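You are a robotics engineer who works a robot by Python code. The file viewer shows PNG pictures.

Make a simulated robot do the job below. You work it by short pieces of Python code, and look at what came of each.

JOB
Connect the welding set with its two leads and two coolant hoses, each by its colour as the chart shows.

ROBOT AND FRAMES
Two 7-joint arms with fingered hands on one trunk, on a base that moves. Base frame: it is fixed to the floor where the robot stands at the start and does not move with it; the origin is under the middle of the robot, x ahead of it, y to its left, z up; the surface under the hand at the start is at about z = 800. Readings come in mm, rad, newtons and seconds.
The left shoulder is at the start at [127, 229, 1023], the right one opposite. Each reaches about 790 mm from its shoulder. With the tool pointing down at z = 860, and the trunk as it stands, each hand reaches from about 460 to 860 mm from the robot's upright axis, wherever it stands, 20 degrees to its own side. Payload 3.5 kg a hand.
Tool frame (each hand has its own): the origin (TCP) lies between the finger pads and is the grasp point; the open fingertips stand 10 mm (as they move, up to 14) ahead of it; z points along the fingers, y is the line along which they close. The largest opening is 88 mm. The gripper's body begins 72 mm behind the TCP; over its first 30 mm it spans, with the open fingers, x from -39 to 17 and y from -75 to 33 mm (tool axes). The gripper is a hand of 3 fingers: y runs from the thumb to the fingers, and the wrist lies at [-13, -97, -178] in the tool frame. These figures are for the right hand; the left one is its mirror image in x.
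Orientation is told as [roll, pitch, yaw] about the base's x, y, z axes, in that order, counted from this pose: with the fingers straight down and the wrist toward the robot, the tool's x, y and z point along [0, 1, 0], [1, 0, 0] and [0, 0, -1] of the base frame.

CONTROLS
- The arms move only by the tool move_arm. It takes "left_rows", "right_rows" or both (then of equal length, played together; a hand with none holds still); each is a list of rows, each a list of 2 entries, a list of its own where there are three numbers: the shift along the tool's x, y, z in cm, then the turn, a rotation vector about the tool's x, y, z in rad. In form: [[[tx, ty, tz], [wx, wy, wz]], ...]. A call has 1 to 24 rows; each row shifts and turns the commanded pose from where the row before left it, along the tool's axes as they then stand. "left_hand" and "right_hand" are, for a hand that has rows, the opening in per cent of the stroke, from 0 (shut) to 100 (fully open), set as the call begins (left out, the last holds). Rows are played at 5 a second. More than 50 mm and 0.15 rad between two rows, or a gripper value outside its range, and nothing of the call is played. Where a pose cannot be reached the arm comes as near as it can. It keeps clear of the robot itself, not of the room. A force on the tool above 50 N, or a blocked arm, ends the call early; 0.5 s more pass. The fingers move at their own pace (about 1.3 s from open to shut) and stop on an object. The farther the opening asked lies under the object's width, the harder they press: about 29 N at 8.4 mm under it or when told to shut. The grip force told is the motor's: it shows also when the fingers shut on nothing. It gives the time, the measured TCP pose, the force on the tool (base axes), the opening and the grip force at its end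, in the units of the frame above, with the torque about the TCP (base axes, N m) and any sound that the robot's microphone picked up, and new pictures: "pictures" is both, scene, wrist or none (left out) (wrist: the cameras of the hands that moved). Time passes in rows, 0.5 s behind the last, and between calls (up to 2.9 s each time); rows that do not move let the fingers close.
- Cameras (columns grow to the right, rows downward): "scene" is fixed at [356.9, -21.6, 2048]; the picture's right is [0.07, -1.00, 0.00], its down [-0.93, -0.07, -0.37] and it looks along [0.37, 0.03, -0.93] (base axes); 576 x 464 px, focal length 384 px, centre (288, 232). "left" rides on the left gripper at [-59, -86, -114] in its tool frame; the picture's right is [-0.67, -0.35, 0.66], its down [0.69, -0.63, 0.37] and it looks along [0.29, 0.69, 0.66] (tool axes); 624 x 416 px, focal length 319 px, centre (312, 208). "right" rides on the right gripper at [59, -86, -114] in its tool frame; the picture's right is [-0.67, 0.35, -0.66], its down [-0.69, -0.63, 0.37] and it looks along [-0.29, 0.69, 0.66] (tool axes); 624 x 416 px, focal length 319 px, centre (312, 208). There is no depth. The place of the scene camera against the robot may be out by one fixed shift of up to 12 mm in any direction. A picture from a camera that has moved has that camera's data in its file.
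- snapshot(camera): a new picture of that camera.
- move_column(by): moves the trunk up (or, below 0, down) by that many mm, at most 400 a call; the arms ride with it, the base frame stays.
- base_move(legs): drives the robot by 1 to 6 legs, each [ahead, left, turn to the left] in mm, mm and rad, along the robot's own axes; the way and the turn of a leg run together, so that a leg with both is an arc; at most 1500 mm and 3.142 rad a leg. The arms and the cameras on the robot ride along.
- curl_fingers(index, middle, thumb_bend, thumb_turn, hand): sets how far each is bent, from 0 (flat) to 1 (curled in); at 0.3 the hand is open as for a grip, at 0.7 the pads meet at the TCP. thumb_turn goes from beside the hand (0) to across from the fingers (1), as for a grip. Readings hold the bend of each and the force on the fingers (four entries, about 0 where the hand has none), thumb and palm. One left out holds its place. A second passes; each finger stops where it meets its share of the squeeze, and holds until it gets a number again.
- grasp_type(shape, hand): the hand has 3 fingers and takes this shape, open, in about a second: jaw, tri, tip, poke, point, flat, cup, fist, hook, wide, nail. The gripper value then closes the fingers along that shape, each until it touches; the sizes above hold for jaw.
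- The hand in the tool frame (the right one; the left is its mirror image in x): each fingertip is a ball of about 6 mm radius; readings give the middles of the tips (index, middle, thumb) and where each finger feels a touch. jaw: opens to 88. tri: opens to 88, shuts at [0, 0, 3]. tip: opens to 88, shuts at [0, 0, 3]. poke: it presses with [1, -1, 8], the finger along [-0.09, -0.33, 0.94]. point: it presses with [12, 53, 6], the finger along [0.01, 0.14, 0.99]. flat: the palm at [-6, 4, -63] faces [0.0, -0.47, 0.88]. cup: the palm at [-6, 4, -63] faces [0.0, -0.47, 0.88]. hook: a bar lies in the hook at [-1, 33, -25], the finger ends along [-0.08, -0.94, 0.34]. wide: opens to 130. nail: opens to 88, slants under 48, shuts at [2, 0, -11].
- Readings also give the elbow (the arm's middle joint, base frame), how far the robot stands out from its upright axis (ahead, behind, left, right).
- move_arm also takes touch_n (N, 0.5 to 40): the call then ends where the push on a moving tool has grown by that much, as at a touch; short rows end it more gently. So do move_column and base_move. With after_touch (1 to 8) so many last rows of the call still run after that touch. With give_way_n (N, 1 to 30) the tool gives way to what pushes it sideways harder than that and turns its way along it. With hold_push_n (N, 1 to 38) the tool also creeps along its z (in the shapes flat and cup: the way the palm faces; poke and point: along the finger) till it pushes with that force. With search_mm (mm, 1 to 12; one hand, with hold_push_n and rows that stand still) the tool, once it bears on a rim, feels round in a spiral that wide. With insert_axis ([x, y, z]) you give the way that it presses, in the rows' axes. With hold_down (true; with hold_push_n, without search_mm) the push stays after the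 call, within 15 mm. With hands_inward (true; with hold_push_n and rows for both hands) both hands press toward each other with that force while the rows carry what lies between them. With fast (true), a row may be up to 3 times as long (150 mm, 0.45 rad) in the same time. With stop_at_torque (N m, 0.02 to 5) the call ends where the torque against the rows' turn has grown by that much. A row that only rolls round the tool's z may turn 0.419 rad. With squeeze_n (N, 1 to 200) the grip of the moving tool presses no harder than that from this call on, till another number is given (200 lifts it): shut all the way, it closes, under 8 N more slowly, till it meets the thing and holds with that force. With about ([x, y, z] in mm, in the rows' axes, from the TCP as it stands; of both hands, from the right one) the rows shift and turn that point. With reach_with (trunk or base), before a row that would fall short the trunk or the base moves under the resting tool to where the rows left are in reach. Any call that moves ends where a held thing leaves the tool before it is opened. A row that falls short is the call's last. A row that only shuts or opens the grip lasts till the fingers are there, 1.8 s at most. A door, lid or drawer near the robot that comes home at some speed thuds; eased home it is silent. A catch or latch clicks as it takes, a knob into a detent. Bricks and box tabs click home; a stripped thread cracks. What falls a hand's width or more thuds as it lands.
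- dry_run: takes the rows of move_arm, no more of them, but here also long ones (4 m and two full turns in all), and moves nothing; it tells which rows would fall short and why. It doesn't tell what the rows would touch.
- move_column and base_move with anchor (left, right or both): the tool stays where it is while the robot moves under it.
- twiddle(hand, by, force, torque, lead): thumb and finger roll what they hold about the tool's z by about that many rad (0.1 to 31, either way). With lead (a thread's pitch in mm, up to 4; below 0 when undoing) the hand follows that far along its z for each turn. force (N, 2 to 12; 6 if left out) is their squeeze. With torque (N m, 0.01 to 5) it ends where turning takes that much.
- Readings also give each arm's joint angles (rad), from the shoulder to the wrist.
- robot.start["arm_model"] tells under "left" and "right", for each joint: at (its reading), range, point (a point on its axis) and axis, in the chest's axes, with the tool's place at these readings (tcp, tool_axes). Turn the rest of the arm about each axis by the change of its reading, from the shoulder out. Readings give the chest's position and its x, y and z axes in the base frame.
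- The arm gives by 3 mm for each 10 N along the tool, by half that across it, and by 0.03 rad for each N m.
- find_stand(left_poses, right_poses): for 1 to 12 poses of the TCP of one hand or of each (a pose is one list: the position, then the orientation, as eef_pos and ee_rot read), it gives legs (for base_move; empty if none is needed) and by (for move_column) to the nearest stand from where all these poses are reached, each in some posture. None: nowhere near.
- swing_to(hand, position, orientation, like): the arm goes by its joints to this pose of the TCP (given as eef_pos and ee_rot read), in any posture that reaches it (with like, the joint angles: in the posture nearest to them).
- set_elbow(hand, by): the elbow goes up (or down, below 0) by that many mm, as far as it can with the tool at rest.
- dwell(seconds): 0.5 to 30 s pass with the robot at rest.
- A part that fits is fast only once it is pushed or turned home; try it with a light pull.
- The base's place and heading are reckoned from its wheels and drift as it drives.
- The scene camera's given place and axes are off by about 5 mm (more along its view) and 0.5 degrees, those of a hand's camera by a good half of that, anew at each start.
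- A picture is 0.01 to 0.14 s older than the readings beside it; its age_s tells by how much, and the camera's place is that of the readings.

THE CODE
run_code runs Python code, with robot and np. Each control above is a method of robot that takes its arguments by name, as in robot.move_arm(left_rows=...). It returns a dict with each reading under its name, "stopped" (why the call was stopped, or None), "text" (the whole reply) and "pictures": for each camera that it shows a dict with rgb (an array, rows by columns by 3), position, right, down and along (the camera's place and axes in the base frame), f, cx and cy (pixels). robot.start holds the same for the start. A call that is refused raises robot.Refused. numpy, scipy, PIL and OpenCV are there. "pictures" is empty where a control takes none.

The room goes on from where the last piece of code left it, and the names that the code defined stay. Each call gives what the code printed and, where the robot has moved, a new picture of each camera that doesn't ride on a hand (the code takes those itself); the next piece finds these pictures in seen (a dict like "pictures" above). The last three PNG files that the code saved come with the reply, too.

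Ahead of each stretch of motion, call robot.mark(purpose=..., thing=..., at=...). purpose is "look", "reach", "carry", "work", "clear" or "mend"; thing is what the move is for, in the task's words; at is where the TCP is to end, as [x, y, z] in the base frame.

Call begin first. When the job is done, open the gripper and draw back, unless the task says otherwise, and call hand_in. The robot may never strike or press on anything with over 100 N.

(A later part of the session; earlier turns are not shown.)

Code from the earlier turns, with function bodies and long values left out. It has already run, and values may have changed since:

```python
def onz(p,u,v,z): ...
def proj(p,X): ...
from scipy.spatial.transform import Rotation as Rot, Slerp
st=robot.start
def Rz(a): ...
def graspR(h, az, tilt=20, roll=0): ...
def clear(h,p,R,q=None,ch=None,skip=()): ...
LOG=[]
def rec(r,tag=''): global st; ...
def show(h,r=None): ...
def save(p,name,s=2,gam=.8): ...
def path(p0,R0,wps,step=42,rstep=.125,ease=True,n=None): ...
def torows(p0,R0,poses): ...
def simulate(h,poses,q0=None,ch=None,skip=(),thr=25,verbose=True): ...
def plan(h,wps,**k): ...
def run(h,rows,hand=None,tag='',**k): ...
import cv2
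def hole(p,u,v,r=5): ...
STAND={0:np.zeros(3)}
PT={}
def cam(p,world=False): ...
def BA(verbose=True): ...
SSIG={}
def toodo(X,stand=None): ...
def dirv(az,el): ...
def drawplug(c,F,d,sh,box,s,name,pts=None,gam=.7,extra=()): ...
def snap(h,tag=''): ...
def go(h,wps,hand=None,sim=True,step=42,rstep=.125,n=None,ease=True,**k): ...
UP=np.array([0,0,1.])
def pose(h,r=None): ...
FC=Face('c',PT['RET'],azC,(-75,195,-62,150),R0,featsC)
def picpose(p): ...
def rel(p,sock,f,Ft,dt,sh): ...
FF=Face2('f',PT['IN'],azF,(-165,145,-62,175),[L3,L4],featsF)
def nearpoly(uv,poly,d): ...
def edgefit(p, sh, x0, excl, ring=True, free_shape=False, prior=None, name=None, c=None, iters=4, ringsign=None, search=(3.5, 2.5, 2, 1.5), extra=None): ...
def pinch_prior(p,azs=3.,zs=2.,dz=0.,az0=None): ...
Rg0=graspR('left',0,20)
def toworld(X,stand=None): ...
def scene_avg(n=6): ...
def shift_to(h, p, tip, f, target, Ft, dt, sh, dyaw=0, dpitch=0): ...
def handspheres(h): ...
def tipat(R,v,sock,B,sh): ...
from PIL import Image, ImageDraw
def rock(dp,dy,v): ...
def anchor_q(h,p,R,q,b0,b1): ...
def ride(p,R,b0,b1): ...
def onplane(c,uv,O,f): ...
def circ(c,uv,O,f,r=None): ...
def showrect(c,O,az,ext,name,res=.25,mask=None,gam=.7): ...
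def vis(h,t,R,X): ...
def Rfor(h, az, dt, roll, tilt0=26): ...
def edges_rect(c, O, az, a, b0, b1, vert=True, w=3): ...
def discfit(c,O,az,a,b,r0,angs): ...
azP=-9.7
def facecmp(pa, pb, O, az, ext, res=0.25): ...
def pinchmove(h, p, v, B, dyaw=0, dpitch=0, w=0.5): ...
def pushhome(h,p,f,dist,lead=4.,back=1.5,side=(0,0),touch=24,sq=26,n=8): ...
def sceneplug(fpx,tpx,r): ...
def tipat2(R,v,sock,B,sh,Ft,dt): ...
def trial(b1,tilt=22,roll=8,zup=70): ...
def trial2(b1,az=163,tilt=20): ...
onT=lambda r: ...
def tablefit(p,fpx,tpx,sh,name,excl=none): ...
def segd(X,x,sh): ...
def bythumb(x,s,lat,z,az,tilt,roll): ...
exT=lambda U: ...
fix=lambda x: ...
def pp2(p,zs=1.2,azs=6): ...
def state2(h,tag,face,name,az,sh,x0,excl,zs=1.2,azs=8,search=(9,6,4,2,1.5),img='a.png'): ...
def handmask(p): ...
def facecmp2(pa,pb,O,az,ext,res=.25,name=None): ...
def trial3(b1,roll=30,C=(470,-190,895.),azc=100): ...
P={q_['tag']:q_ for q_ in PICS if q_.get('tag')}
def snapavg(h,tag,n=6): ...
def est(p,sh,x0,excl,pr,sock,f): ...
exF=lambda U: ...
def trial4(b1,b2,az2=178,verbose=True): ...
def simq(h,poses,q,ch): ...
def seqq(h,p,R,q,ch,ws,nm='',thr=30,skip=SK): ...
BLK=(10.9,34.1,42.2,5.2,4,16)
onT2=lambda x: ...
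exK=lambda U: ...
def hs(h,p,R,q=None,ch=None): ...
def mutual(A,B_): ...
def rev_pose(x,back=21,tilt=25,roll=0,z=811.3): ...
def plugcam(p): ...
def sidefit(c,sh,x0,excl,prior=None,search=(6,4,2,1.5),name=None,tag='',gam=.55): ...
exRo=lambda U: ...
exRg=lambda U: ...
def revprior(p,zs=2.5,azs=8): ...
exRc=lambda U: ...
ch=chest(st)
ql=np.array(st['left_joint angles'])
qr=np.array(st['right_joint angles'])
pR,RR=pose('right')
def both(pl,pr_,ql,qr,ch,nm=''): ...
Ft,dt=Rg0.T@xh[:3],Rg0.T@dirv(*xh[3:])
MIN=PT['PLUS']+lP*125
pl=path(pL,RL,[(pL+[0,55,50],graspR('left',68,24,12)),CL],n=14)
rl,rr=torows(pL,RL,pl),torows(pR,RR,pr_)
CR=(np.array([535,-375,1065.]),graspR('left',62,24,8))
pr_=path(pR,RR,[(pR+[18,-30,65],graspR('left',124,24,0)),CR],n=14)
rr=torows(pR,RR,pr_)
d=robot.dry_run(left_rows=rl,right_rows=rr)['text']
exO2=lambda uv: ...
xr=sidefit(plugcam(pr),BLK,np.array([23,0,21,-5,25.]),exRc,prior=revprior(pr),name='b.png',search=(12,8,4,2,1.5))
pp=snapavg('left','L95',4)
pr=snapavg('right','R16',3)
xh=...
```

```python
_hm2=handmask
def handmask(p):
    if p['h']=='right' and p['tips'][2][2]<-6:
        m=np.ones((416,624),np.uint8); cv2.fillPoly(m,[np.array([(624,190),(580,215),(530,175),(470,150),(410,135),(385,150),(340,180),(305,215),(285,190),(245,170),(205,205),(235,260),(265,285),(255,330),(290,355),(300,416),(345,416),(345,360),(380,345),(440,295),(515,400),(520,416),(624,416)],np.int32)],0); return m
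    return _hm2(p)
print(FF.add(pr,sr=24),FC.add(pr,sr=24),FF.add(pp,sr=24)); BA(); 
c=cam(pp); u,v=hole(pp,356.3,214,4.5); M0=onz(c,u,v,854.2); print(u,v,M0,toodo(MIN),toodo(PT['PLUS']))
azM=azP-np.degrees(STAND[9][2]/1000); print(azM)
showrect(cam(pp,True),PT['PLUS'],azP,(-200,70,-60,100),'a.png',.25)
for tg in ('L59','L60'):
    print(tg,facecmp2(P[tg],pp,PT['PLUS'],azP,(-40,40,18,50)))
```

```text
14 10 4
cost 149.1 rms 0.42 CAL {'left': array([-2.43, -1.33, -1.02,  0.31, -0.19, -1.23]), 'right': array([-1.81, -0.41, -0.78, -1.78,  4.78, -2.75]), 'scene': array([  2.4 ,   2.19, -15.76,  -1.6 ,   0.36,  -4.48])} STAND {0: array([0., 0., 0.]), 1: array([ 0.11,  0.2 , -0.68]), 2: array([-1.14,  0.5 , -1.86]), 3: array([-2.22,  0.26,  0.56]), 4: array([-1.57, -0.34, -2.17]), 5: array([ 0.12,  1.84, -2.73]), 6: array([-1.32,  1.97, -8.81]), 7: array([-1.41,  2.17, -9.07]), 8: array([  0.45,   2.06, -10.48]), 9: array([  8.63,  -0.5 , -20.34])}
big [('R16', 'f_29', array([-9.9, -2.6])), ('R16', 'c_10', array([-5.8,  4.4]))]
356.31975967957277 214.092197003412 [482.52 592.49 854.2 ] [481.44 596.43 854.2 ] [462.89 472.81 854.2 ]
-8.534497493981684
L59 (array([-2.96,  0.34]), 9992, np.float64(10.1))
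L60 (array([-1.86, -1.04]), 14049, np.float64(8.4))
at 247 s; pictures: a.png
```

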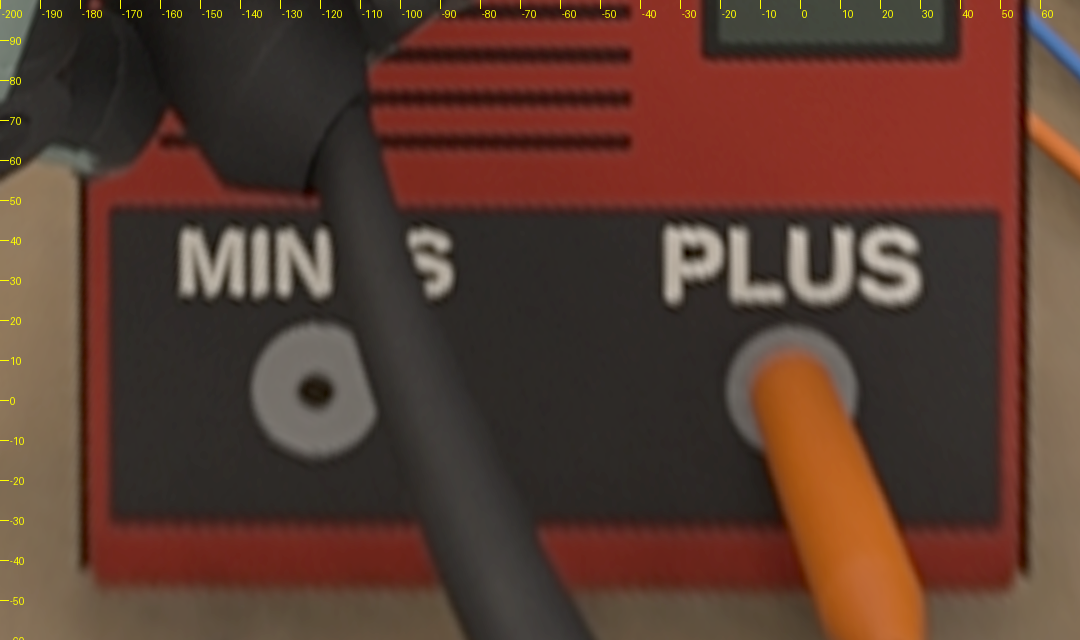

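```python
import inspect
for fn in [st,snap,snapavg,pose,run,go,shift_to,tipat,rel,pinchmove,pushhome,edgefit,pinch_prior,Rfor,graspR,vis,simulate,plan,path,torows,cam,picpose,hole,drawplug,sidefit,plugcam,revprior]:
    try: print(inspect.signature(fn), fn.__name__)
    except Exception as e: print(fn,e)
print(pose('left'),pose('right'))
print(xh,xr,M0,azM,Ft,dt)
```

```text
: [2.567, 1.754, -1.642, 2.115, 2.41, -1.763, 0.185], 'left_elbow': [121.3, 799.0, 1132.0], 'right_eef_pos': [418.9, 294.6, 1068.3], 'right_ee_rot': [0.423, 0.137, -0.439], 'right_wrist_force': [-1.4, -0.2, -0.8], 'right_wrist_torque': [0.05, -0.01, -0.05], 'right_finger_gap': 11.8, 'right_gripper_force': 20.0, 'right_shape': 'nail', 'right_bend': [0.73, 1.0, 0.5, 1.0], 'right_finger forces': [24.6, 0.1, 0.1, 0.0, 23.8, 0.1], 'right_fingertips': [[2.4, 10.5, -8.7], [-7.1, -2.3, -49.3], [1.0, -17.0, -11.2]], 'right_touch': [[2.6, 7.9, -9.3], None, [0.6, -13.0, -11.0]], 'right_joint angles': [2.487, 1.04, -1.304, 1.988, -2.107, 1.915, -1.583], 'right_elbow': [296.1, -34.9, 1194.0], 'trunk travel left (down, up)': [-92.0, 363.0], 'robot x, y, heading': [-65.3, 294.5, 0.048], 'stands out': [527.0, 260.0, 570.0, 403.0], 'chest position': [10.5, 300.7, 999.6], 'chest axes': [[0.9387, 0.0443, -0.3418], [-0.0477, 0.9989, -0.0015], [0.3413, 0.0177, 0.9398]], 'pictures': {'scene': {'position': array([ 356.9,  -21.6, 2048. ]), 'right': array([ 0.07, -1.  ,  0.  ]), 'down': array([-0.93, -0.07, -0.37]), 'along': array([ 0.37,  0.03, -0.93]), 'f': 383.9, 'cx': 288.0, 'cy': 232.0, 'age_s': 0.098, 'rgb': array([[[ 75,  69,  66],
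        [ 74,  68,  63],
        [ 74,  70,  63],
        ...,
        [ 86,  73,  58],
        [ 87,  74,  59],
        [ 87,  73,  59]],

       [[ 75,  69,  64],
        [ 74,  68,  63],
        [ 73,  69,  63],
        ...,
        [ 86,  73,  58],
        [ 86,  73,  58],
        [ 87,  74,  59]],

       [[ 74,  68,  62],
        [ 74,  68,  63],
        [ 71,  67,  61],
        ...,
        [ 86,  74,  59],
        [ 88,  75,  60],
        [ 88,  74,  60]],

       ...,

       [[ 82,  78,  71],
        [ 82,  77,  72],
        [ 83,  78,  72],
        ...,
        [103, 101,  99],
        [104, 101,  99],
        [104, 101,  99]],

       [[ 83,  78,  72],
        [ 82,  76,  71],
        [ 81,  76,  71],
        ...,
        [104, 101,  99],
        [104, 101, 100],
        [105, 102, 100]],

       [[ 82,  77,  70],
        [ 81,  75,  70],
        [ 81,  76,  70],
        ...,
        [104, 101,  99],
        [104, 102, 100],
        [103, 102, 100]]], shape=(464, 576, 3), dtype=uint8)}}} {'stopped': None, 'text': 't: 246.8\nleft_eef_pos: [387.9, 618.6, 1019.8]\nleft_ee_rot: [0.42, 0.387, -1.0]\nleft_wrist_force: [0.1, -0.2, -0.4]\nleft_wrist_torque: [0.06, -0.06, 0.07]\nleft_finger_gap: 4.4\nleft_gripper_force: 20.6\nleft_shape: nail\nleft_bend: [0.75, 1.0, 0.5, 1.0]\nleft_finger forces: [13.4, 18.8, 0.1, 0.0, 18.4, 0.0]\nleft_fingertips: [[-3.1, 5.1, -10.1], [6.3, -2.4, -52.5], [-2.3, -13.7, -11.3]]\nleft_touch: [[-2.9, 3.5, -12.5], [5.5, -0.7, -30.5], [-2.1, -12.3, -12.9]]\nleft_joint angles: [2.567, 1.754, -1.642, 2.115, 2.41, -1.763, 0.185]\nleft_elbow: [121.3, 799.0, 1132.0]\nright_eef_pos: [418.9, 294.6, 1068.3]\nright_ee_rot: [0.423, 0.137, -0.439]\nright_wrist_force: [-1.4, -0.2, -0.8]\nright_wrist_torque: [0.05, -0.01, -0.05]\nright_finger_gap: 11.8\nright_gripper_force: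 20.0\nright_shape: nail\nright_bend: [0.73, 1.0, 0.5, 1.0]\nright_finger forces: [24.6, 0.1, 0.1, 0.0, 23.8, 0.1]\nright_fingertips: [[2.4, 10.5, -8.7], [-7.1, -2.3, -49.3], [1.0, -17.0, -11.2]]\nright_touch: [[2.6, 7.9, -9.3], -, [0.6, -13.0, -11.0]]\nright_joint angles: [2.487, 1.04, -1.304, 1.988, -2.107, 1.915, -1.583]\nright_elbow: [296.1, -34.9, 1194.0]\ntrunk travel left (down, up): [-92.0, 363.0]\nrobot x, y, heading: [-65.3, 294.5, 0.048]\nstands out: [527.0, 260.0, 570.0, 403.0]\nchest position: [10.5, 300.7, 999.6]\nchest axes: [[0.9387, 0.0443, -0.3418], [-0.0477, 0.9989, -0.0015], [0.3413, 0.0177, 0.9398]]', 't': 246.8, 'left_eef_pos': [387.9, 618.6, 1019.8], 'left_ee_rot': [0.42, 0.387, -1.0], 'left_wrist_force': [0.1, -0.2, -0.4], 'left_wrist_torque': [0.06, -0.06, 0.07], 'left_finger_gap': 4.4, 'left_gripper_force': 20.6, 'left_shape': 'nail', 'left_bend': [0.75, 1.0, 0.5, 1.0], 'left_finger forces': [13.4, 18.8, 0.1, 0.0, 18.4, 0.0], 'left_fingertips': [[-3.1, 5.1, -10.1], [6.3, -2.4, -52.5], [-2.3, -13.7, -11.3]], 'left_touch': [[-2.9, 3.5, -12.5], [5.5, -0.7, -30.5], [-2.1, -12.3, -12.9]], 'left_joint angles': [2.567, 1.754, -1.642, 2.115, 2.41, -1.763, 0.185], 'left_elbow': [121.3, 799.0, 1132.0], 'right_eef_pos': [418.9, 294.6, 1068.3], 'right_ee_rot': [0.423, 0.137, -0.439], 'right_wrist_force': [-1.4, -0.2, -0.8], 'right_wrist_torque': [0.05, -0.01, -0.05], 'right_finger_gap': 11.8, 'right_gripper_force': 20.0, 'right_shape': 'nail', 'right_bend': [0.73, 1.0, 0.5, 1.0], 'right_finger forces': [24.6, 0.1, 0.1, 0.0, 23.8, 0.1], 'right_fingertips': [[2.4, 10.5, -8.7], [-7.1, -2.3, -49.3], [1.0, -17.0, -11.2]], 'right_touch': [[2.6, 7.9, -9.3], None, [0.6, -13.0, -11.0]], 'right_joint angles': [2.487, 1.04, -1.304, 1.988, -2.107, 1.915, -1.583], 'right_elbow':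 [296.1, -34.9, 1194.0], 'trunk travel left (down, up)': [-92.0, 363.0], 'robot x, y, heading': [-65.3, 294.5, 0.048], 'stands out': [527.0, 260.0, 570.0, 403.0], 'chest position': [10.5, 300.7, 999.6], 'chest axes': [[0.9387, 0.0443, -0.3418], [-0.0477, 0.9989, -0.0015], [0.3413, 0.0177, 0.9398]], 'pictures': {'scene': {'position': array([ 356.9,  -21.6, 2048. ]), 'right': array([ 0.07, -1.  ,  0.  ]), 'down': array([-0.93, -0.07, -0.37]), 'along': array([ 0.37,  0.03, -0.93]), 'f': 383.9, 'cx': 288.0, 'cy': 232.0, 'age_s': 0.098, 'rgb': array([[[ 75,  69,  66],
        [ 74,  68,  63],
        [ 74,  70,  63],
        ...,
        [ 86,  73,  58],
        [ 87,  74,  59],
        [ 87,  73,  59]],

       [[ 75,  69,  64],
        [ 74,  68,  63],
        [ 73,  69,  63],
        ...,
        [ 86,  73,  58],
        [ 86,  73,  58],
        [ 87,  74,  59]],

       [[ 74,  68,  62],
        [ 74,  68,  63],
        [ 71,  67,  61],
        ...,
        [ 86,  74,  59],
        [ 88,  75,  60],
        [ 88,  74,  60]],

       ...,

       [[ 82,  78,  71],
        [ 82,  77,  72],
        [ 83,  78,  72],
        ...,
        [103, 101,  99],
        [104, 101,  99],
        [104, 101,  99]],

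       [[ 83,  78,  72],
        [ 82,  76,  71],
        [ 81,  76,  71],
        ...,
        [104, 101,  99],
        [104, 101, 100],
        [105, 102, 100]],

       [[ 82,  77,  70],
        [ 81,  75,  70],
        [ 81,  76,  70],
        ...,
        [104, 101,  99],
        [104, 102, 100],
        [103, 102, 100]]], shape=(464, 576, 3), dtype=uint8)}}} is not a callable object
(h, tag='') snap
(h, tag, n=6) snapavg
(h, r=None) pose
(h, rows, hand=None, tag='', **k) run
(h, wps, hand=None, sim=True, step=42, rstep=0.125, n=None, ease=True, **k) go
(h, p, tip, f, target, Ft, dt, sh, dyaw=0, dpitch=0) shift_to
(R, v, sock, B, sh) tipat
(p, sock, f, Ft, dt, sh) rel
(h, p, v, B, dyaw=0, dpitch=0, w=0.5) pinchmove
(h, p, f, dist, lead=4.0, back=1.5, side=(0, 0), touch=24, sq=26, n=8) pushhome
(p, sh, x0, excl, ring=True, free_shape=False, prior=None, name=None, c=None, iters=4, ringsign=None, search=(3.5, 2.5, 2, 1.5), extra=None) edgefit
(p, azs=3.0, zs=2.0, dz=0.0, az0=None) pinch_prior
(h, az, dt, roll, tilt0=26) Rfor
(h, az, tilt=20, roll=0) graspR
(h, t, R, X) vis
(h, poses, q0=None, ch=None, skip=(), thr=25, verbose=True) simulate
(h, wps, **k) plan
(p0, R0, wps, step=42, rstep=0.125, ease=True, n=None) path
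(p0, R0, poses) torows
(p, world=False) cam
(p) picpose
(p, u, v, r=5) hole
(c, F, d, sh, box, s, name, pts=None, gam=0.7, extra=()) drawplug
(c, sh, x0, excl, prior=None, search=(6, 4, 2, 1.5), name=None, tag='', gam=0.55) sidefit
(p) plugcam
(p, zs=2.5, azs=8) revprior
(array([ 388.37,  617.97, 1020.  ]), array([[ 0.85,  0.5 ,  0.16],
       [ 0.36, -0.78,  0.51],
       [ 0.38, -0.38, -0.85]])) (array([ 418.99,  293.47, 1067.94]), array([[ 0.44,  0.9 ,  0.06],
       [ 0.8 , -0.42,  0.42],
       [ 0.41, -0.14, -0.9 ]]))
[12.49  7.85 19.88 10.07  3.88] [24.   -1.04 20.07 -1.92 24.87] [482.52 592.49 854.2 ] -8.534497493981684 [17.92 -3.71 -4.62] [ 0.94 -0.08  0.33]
at 249 s; pictures: none, as the robot has not moved
```

```python
pp=snapavg('left','L96',6)
pr=snapavg('right','R17',6)
```

```text
at 249 s; pictures: none, as the robot has not moved
```

```python
xh=edgefit(pp,BLK,xh,exO2,prior=pinch_prior(pp,azs=8,zs=2,dz=9),name='a.png'); print(xh)
xr=sidefit(plugcam(pr),BLK,xr,exRc,prior=revprior(pr),name='b.png'); print(xr)
sc=scene_avg()
Image.fromarray(sc['rgb'].clip(0,255).astype(np.uint8)).resize((1152,928),Image.LANCZOS).save('c.png')
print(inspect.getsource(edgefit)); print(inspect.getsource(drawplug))
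```

```text
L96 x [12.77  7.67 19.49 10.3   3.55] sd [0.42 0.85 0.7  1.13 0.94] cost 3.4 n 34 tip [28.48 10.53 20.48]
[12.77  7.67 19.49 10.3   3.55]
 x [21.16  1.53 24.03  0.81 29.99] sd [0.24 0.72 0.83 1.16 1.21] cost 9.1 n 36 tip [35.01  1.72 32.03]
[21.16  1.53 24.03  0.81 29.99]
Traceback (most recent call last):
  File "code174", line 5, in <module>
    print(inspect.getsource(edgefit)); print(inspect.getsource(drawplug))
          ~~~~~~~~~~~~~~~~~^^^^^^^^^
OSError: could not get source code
at 249 s; pictures: a.png, b.png, c.png
```

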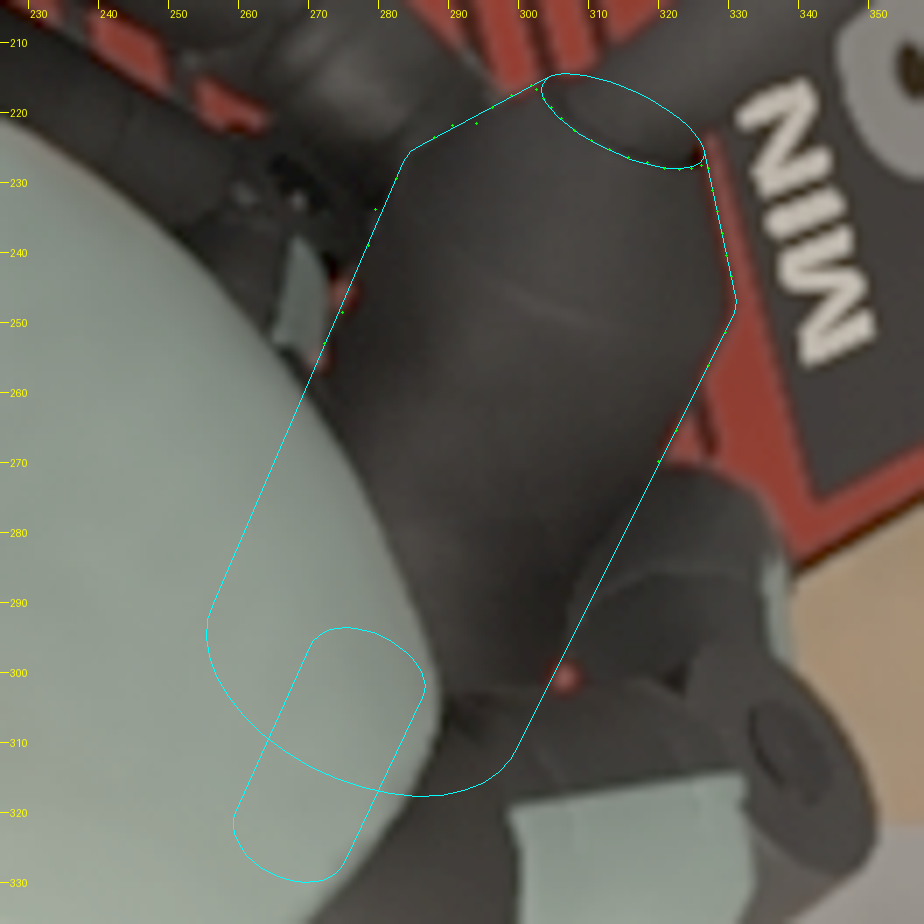

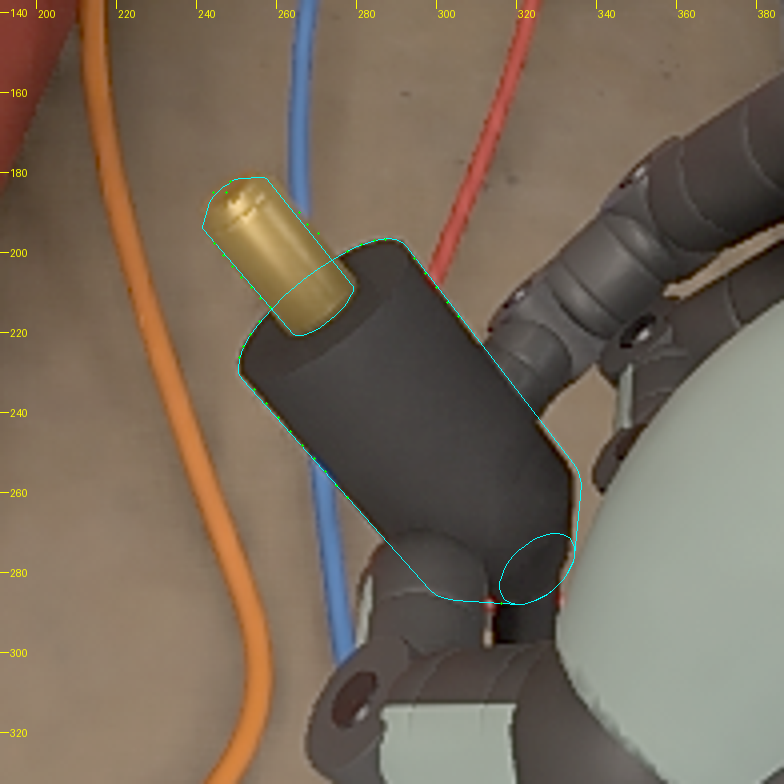

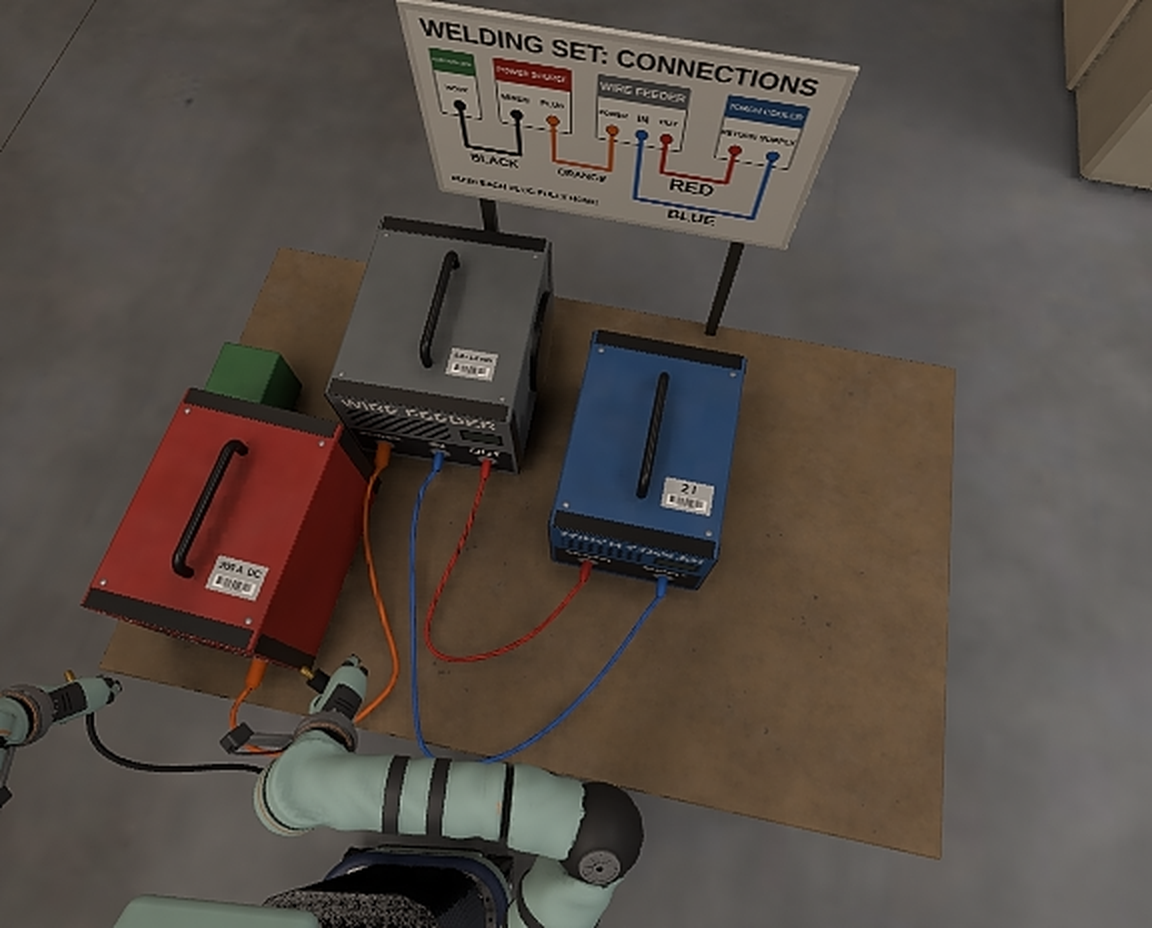

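```python
Ft,dt=Rg0.T@xh[:3],Rg0.T@dirv(*xh[3:])
t,R=picpose(pp)
F=t+R@Ft; d=R@dt
print(F,d, toworld(F))
cw=cam(sc,True)
print(proj(cw,toworld(F+16*d)), proj(cam(sc),F+16*d))
drawplug(cam(sc),F,d,BLK,(15,320,75,370),16,'a.png')
Image.fromarray(pp['rgb'].clip(0,255).astype(np.uint8)).resize((1248,832),Image.LANCZOS).save('b.png')
Image.fromarray(pr['rgb'].clip(0,255).astype(np.uint8)).resize((1248,832),Image.LANCZOS).save('c.png')
```

```text
[ 398.73  623.   1041.91] [0.76 0.62 0.19] [ 413.95  612.99 1041.91]
[ 33. 335.] [ 26.95 341.03]
at 249 s; pictures: a.png, b.png, c.png
```

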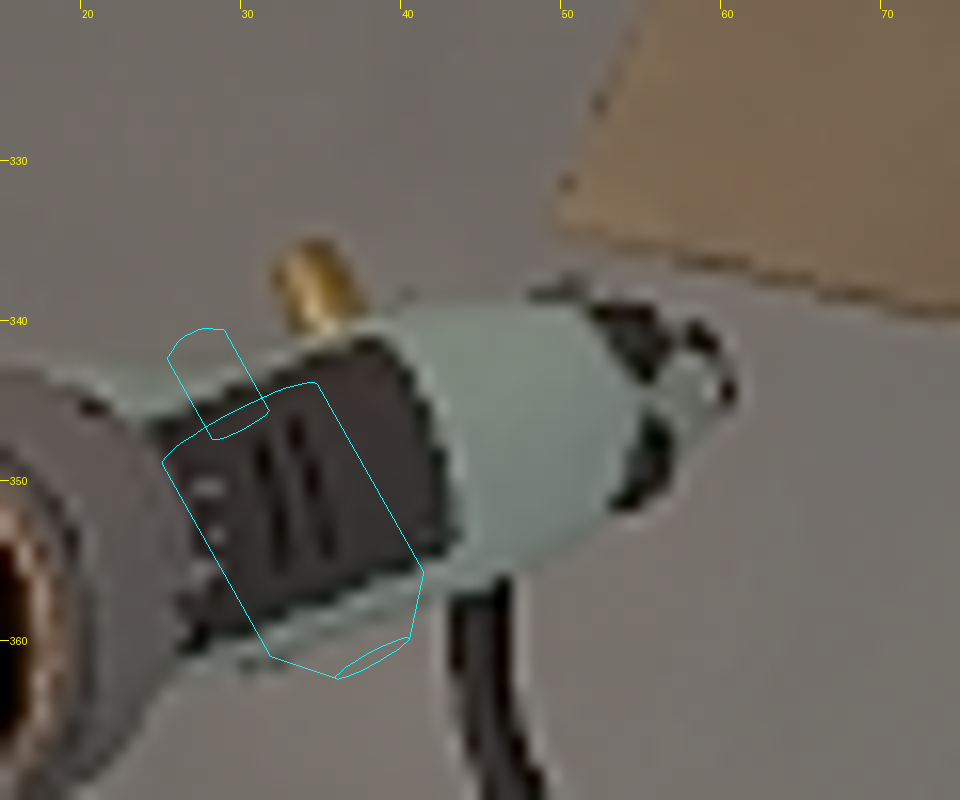

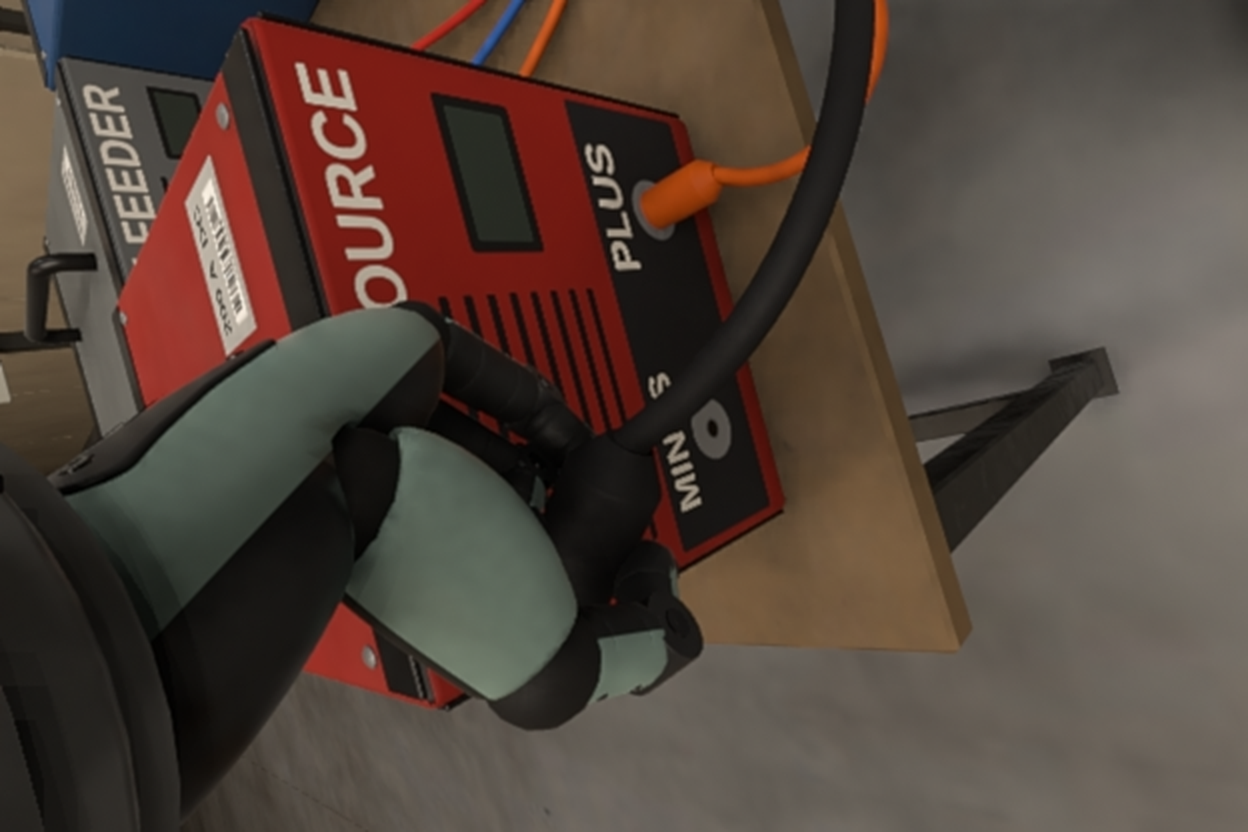

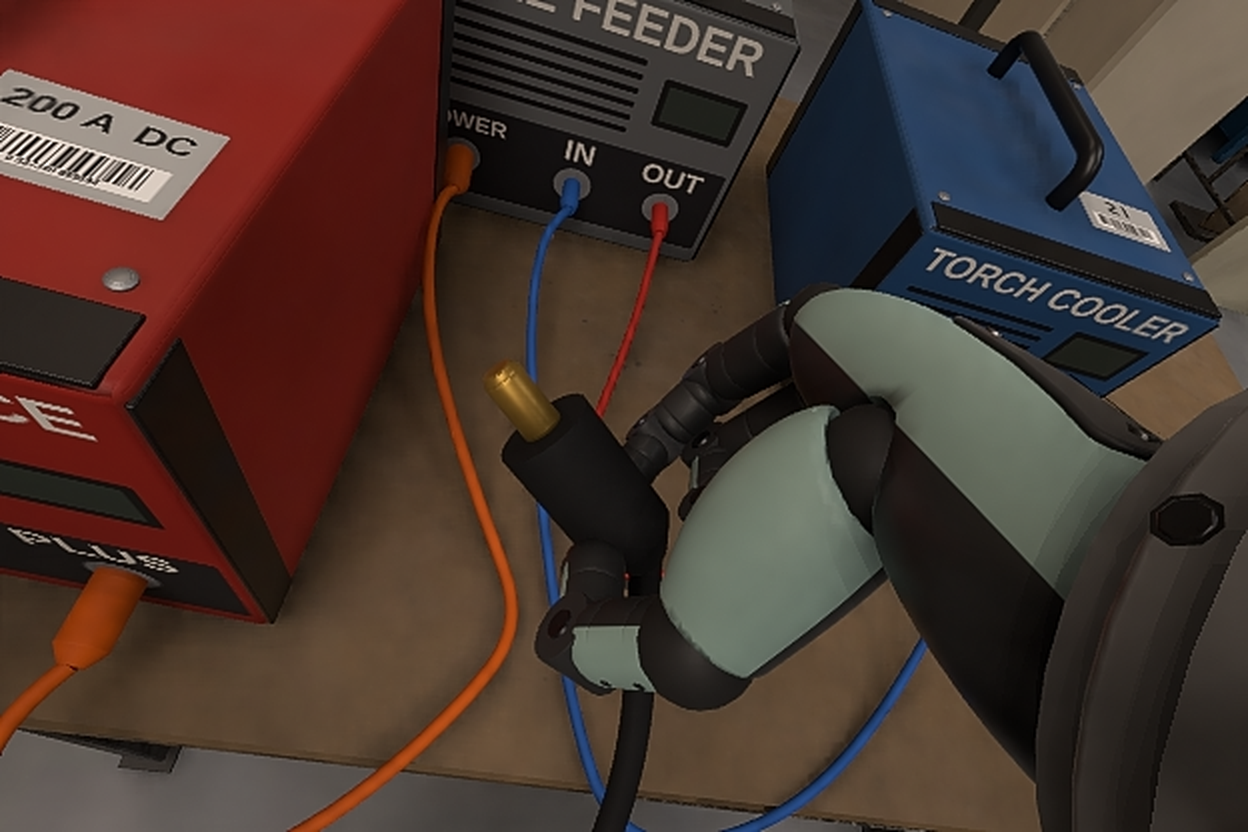

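```python
PT['MINUS']=toworld(M0)
fM=dirv(azM,0); BM=np.array([fM,np.cross(UP,fM),UP])
for roll in (20,28,34):
    R1=Rfor('left',azM+3,dt,roll); 
    p1=tipat(R1,(-45,-27,4),M0,BM,BLK)
    pe=tipat(R1,(16,0,0),M0,BM,BLK)
    print(roll,p1,'z',R1[:,2],'vis',vis('left',p1,R1,M0),clear('left',p1,R1),'end',clear('left',pe,R1))
    simulate('left',plan('left',[(p1,R1),(pe,R1)])[0])
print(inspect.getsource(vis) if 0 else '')
print(pp['tips'], pp['tips']@Rg0.T)
```

```text
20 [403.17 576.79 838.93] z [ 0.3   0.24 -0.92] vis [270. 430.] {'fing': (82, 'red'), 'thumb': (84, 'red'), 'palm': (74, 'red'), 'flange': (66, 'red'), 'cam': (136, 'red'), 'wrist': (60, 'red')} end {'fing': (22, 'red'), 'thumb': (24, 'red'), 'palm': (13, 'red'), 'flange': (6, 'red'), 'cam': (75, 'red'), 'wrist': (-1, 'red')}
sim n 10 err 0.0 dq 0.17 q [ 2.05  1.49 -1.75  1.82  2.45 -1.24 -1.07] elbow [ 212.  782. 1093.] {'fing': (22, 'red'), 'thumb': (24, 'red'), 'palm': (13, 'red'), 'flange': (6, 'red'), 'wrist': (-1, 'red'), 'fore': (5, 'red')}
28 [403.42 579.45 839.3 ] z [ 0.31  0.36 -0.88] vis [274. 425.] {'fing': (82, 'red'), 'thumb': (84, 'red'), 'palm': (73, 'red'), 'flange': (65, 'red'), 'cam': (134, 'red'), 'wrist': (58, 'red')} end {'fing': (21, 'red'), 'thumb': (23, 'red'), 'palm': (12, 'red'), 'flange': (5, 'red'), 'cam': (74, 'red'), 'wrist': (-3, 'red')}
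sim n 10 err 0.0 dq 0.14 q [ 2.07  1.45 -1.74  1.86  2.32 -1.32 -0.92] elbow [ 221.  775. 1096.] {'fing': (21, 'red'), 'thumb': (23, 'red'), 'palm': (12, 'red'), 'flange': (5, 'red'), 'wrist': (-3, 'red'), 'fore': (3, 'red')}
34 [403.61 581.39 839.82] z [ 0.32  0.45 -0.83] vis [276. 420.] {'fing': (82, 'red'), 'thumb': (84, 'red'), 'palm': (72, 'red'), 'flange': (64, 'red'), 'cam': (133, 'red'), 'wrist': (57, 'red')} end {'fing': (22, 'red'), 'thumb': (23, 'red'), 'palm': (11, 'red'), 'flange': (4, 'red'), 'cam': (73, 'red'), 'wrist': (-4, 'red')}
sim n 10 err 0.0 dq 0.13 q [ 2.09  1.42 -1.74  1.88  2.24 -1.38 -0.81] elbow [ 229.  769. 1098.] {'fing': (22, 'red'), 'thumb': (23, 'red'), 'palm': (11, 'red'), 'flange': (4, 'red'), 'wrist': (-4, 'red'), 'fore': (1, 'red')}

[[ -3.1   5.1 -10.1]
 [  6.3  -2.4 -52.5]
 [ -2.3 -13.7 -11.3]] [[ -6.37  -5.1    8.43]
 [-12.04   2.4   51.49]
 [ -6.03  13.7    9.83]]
at 249 s; pictures: none, as the robot has not moved
```

```python
def Rw(R):
    o=toworld(np.zeros(3)); return np.array([toworld(R[:,i]*100)-o for i in range(3)]).T/100
def clr(h,p,R): return clear(h,toworld(p),Rw(R))
for roll in (-40,-30,-20,-10,0,10,28):
    R1=Rfor('left',azM,dt,roll); 
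    p1=tipat(R1,(-45,0,0),M0,BM,BLK)
    pe=tipat(R1,(16,0,0),M0,BM,BLK)
    print(roll,pe,'z',R1[:,2],'end',clr('left',pe,R1))
    simulate('left',plan('left',[(p1,R1),(pe,R1)])[0])
```

```text
-40 [465.19 578.88 843.41] z [ 0.18 -0.7  -0.69] end {'fing': (7, 'red'), 'thumb': (5, 'red'), 'palm': (0, 'red'), 'flange': (23, 'red'), 'cam': (37, 'table'), 'wrist': (58, 'table')}
sim n 15 err 252.5 dq 0.57 q [ 2.94  2.39 -2.54  2.15  2.83 -1.21 -1.29] elbow [ 14. 829. 973.] {'fing': (23, 'red'), 'thumb': (22, 'red'), 'palm': (18, 'red')}
-30 [465.51 580.98 840.79] z [ 0.2  -0.57 -0.8 ] end {'fing': (7, 'red'), 'thumb': (5, 'red'), 'palm': (0, 'red'), 'flange': (15, 'red'), 'cam': (57, 'table'), 'wrist': (53, 'red')}
sim n 14 err 210.1 dq 0.65 q [ 2.72  2.   -2.54  2.16  2.83 -0.89 -1.58] elbow [  70.  830. 1069.] {'fing': (23, 'red'), 'thumb': (22, 'red'), 'palm': (17, 'red')}
-20 [465.88 583.49 838.58] z [ 0.22 -0.43 -0.88] end {'fing': (7, 'red'), 'thumb': (5, 'red'), 'palm': (-3, 'red'), 'flange': (4, 'red'), 'cam': (74, 'red'), 'wrist': (37, 'red')}
sim n 13 err 139.3 dq 3.87 q [-1.12  2.2   1.35  1.81  2.83 -0.94 -1.48] elbow [ 158.  796. 1084.] {'fing': (23, 'red'), 'thumb': (22, 'red'), 'palm': (17, 'red'), 'flange': (23, 'red')}
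-10 [466.31 586.34 836.84] z [ 0.24 -0.27 -0.93] end {'fing': (7, 'red'), 'thumb': (5, 'red'), 'palm': (-4, 'red'), 'flange': (-7, 'red'), 'cam': (67, 'red'), 'wrist': (17, 'red')}
sim n 12 err 0.0 dq 1.22 q [ 1.07  1.34 -0.55  1.6   2.74 -1.61 -1.14] elbow [194. 806. 955.] {'fing': (23, 'red'), 'thumb': (22, 'red'), 'palm': (14, 'red'), 'flange': (13, 'red')}
0 [466.78 589.45 835.63] z [ 0.27 -0.11 -0.96] end {'fing': (7, 'red'), 'thumb': (5, 'red'), 'palm': (-4, 'red'), 'flange': (-12, 'red'), 'cam': (60, 'red'), 'wrist': (-4, 'red')}
sim n 11 err 0.0 dq 0.22 q [ 1.79  1.54 -1.54  1.69  2.83 -1.28 -1.42] elbow [ 199.  798. 1062.] {'fing': (23, 'red'), 'thumb': (22, 'red'), 'palm': (13, 'red'), 'flange': (6, 'red'), 'wrist': (15, 'red'), 'fore': (21, 'red')}
10 [467.27 592.72 834.99] z [ 0.29  0.06 -0.96] end {'fing': (7, 'red'), 'thumb': (5, 'red'), 'palm': (-4, 'red'), 'flange': (-12, 'red'), 'cam': (56, 'red'), 'wrist': (-19, 'red')}
sim n 10 err 0.0 dq 0.22 q [ 2.07  1.51 -1.83  1.75  2.69 -1.21 -1.35] elbow [ 206.  786. 1093.] {'fing': (23, 'red'), 'thumb': (22, 'red'), 'palm': (13, 'red'), 'flange': (5, 'red'), 'wrist': (1, 'red'), 'fore': (6, 'red')}
28 [468.16 598.69 835.3 ] z [ 0.33  0.35 -0.88] end {'fing': (7, 'red'), 'thumb': (5, 'red'), 'palm': (-4, 'red'), 'flange': (-12, 'red'), 'cam': (55, 'red'), 'wrist': (-20, 'red')}
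sim n 10 err 0.0 dq 0.16 q [ 2.1   1.45 -1.78  1.85  2.34 -1.31 -0.99] elbow [ 221.  775. 1099.] {'fing': (23, 'red'), 'thumb': (22, 'red'), 'palm': (12, 'red'), 'flange': (5, 'red'), 'wrist': (-3, 'red'), 'fore': (2, 'red')}
at 249 s; pictures: none, as the robot has not moved
```

```python
n,X,r=handspheres('left')
for a,b,c in zip(n,X,r): print(a,b,c)
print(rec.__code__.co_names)
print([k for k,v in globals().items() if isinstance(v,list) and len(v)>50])
```

```text
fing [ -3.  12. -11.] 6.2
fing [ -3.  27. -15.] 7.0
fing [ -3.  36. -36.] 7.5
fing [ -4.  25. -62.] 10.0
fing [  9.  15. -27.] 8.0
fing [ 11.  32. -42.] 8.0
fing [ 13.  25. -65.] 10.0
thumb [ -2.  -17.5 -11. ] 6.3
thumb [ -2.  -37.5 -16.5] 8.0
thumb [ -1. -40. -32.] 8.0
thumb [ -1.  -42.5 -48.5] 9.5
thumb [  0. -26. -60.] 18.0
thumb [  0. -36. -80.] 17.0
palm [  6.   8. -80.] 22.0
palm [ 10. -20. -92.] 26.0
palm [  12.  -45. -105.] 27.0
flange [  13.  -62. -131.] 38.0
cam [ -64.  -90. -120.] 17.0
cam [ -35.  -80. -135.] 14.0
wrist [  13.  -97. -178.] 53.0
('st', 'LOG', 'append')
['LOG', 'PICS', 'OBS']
at 249 s; pictures: none, as the robot has not moved
```

```python
print(type(LOG[-1]), LOG[-1][0] if isinstance(LOG[-1],tuple) else list(LOG[-1].keys())[:5])
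for i,e in enumerate(LOG):
    r_=e[-1] if isinstance(e,tuple) else e
    if isinstance(e,tuple):
        r_=[x for x in e if isinstance(x,dict)][0]
    if 'snap' in str(r_.get('heard','')):
        print(i,r_['t'],r_['heard'],r_['robot x, y, heading'])
        for h in('left','right'):
            if np.linalg.norm(r_[h+'_wrist_force'])>4:
                p_,R_=pose(h,r_); print('   ',h,p_,r_[h+'_wrist_force'],'z',R_[:,2],'y',R_[:,1],clear(h,p_,R_))
print(STAND)
```

```text
<class 'tuple'> 
27 44.2 snap [115.0, -186.0, -0.091]
    left [ 388.37  617.97 1020.  ] [-17.6, -0.3, -5.0] z [ 0.16  0.51 -0.85] y [ 0.5  -0.78 -0.38] {'fing': (79, 'red'), 'thumb': (118, 'red'), 'palm': (97, 'red'), 'flange': (155, 'red'), 'cam': (215, 'red'), 'wrist': (195, 'red')}
41 68.2 snap [115.0, -186.0, -0.091]
    left [ 388.37  617.97 1020.  ] [-13.1, -1.1, 0.1] z [ 0.16  0.51 -0.85] y [ 0.5  -0.78 -0.38] {'fing': (79, 'red'), 'thumb': (118, 'red'), 'palm': (97, 'red'), 'flange': (155, 'red'), 'cam': (215, 'red'), 'wrist': (195, 'red')}
58 99.4 snap [93.6, -181.3, 0.031]
    left [ 388.37  617.97 1020.  ] [-28.5, -0.5, -3.2] z [ 0.16  0.51 -0.85] y [ 0.5  -0.78 -0.38] {'fing': (79, 'red'), 'thumb': (118, 'red'), 'palm': (97, 'red'), 'flange': (155, 'red'), 'cam': (215, 'red'), 'wrist': (195, 'red')}
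72 125.6 snap [18.9, -63.5, 0.041]
    left [ 388.37  617.97 1020.  ] [-21.3, 3.5, -1.3] z [ 0.16  0.51 -0.85] y [ 0.5  -0.78 -0.38] {'fing': (79, 'red'), 'thumb': (118, 'red'), 'palm': (97, 'red'), 'flange': (155, 'red'), 'cam': (215, 'red'), 'wrist': (195, 'red')}
85 160.3 snap [36.5, -453.5, 0.001]
    left [ 388.37  617.97 1020.  ] [-16.0, -0.5, -6.3] z [ 0.16  0.51 -0.85] y [ 0.5  -0.78 -0.38] {'fing': (79, 'red'), 'thumb': (118, 'red'), 'palm': (97, 'red'), 'flange': (155, 'red'), 'cam': (215, 'red'), 'wrist': (195, 'red')}
97 202.6 snap [93.8, -123.7, 0.014]
    left [ 388.37  617.97 1020.  ] [-16.8, -0.7, -2.8] z [ 0.16  0.51 -0.85] y [ 0.5  -0.78 -0.38] {'fing': (79, 'red'), 'thumb': (118, 'red'), 'palm': (97, 'red'), 'flange': (155, 'red'), 'cam': (215, 'red'), 'wrist': (195, 'red')}
{0: array([0., 0., 0.]), 1: array([ 0.11,  0.2 , -0.68]), 2: array([-1.14,  0.5 , -1.86]), 3: array([-2.22,  0.26,  0.56]), 4: array([-1.57, -0.34, -2.17]), 5: array([ 0.12,  1.84, -2.73]), 6: array([-1.32,  1.97, -8.81]), 7: array([-1.41,  2.17, -9.07]), 8: array([  0.45,   2.06, -10.48]), 9: array([  8.63,  -0.5 , -20.34])}
at 249 s; pictures: none, as the robot has not moved
```

```python
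R00=np.array([[0,1,0],[1,0,0],[0,0,-1.]]).T
def poseof(h,r_): return np.array(r_[h+'_eef_pos']),Rot.from_euler('xyz',r_[h+'_ee_rot']).as_matrix()@R00
print(poseof('left',st)[1],pose('left')[1])
for i,stn,az in [(27,None,0),(41,None,0),(58,None,0),(72,None,0),(85,None,0),(97,None,0)]:
    r_=[x for x in LOG[i] if isinstance(x,dict)][0]
    p_,R_=poseof('left',r_); print(i,p_,'z',R_[:,2],'y',R_[:,1],clear('left',p_,R_), r_['left_fingertips'],r_['left_touch'])
```

```text
[[ 0.85  0.5   0.16]
 [ 0.36 -0.78  0.51]
 [ 0.38 -0.38 -0.85]] [[ 0.85  0.5   0.16]
 [ 0.36 -0.78  0.51]
 [ 0.38 -0.38 -0.85]]
27 [658.3 -18.2 844.6] z [ 0.37 -0.04 -0.93] y [-0.12 -0.99 -0.  ] {'fing': (7, 'blue'), 'thumb': (13, 'blue'), 'palm': (13, 'blue'), 'flange': (13, 'blue'), 'cam': (84, 'blue'), 'wrist': (24, 'blue')} [[-3.3, 6.2, -11.3], [6.4, -2.0, -48.9], [-1.7, -12.9, -12.0]] [[-2.0, 4.0, -8.9], None, [-1.8, -9.6, -11.8]]
41 [815.  158.1 845.2] z [ 0.38 -0.04 -0.92] y [-0.09 -1.    0.  ] {'fing': (4, 'grey'), 'thumb': (10, 'grey'), 'palm': (10, 'grey'), 'flange': (10, 'grey'), 'cam': (79, 'grey'), 'wrist': (12, 'grey')} [[-2.8, 8.3, -11.3], [7.5, -2.3, -49.2], [-3.5, -13.0, -11.7]] [[-2.1, 5.1, -9.4], None, [-3.4, -8.7, -10.9]]
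58 [841.5 342.5 850.8] z [ 0.6   0.74 -0.32] y [-0.18 -0.27 -0.95] {'fing': (1, 'grey'), 'thumb': (-4, 'grey'), 'palm': (11, 'grey'), 'flange': (11, 'grey'), 'cam': (21, 'red'), 'wrist': (15, 'grey')} [[-2.1, 13.2, -11.0], [7.7, -2.7, -49.5], [-9.9, -13.8, -14.1]] [[-2.1, 10.3, -10.0], None, [-7.7, -10.1, -12.5]]
72 [467.1 465.5 844.1] z [ 0.49  0.24 -0.84] y [-0.29 -0.86 -0.42] {'fing': (6, 'red'), 'thumb': (4, 'red'), 'palm': (11, 'red'), 'flange': (9, 'red'), 'cam': (74, 'red'), 'wrist': (10, 'red')} [[-2.8, 11.6, -10.7], [7.2, -1.2, -49.0], [-4.6, -15.1, -11.6]] [[-3.2, 8.5, -11.2], None, [-4.9, -12.0, -12.9]]
85 [ 643.6 -138.2  847. ] z [ 0.39  0.12 -0.91] y [-0.19 -0.96 -0.21] {'fing': (7, 'blue'), 'thumb': (10, 'blue'), 'palm': (10, 'blue'), 'flange': (7, 'blue'), 'cam': (76, 'blue'), 'wrist': (18, 'blue')} [[-2.8, 6.1, -9.6], [7.3, -1.7, -50.2], [-4.4, -15.2, -10.8]] [[-2.7, 3.0, -7.9], None, [-2.6, -10.4, -8.7]]
97 [819.6 248.7 844.2] z [ 0.42  0.38 -0.82] y [-0.13 -0.87 -0.47] {'fing': (8, 'grey'), 'thumb': (11, 'grey'), 'palm': (12, 'grey'), 'flange': (10, 'grey'), 'cam': (41, 'red'), 'wrist': (16, 'grey')} [[-3.5, 8.4, -11.1], [7.1, -1.5, -49.2], [-4.4, -12.9, -12.7]] [[-1.7, 4.7, -9.5], None, [-2.7, -8.5, -10.3]]
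at 249 s; pictures: none, as the robot has not moved
```

```python
hm=handmask(pp); print(hm.shape,hm.dtype,hm.mean())
def Rrel(h,az,tilt,yaw,roll):
    # hand with given tilt and yaw in the plug's frame, then rolled about the socket axis
    return Rz(az)@Rot.from_euler('x',roll,degrees=True).as_matrix()@graspR(h,yaw,tilt,0)
for tilt,yaw,roll in [(22,-5,20),(23,-4,20),(23,-4,10),(24,-3,15),(23,-4,28)]:
    R1=Rrel('left',azM,tilt,yaw,roll); d_=BM@(R1@dt)
    piv=Ft-dt*19
    pe=M0-fM*19-R1@piv
    print((tilt,yaw,roll),'plug yaw,pitch',np.degrees([np.arctan2(d_[1],d_[0]),np.arcsin(d_[2])]),clr('left',pe,R1))
    p1=tipat(R1,(-45,-27,4),M0,BM,BLK); simulate('left',plan('left',[(p1,R1),(pe,R1)])[0])
R1=Rrel('left',azM,23,-4,20)
im=pp['rgb'].clip(0,255).astype(np.uint8).copy(); I=Image.fromarray(im).resize((1248,832)); D=ImageDraw.Draw(I)
for v in [(-45,-27,4),(-30,0,0),(-30,-27,0),(-30,-20,15),(-30,0,25),(-30,0,40),(-30,-15,30),(-45,-15,30),(-45,0,45),(-20,-10,30),(-20,-30,10),(-20,-30,25),(-45,-45,20)]:
    u=vis('left',tipat(R1,v,M0,BM,BLK),R1,M0); print(v,u); D.ellipse([u[0]*2-4,u[1]*2-4,u[0]*2+4,u[1]*2+4],fill='yellow'); D.text((u[0]*2+6,u[1]*2),str(v),fill='cyan')
I.save('a.png')
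```

```text
(416, 624) uint8 0.7098935219428008
(22, -5, 20) plug yaw,pitch [3.12 7.  ] {'fing': (6, 'red'), 'thumb': (8, 'red'), 'palm': (8, 'red'), 'flange': (4, 'red'), 'cam': (73, 'red'), 'wrist': (4, 'red')}
sim n 10 err 0.0 dq 0.18 q [ 2.06  1.55 -1.77  1.91  2.32 -1.09 -1.1 ] elbow [ 195.  792. 1094.] {'fing': (22, 'red'), 'palm': (24, 'red'), 'flange': (21, 'red'), 'wrist': (21, 'red')}
(23, -4, 20) plug yaw,pitch [3.74 8.27] {'fing': (6, 'red'), 'thumb': (8, 'red'), 'palm': (10, 'red'), 'flange': (7, 'red'), 'cam': (76, 'red'), 'wrist': (8, 'red')}
sim n 10 err 0.0 dq 0.18 q [ 2.06  1.56 -1.77  1.93  2.28 -1.06 -1.1 ] elbow [ 191.  794. 1094.] {'fing': (22, 'red'), 'flange': (24, 'red')}
(23, -4, 10) plug yaw,pitch [5.12 7.5 ] {'fing': (6, 'red'), 'thumb': (8, 'red'), 'palm': (10, 'red'), 'flange': (7, 'red'), 'cam': (76, 'red'), 'wrist': (8, 'red')}
sim n 10 err 0.0 dq 0.24 q [ 2.04  1.6  -1.8   1.88  2.52 -1.   -1.32] elbow [ 183.  799. 1090.] {'fing': (22, 'red'), 'flange': (24, 'red')}
(24, -3, 15) plug yaw,pitch [5.18 9.13] {'fing': (6, 'red'), 'thumb': (9, 'red'), 'palm': (11, 'red'), 'flange': (10, 'red'), 'cam': (79, 'red'), 'wrist': (12, 'red')}
sim n 10 err 0.0 dq 0.21 q [ 2.05  1.59 -1.79  1.92  2.37 -0.99 -1.2 ] elbow [ 184.  798. 1092.] {'fing': (22, 'red')}
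(23, -4, 28) plug yaw,pitch [2.54 8.71] {'fing': (6, 'red'), 'thumb': (8, 'red'), 'palm': (10, 'red'), 'flange': (7, 'red'), 'cam': (76, 'red'), 'wrist': (8, 'red')}
sim n 10 err 0.0 dq 0.14 q [ 2.08  1.53 -1.76  1.97  2.14 -1.14 -0.93] elbow [ 201.  788. 1096.] {'fing': (22, 'red'), 'flange': (24, 'red')}
(-45, -27, 4) [279. 421.]
(-30, 0, 0) [251. 363.]
(-30, -27, 0) [282. 410.]
(-30, -20, 15) [296. 381.]
(-30, 0, 25) [287. 342.]
(-30, 0, 40) [305. 332.]
(-30, -15, 30) [310. 359.]
(-45, -15, 30) [301. 375.]
(-45, 0, 45) [303. 343.]
(-20, -10, 30) [310. 341.]
(-20, -30, 10) [308. 392.]
(-20, -30, 25) [328. 376.]
(-45, -45, 20) [324. 434.]
at 249 s; pictures: a.png
```

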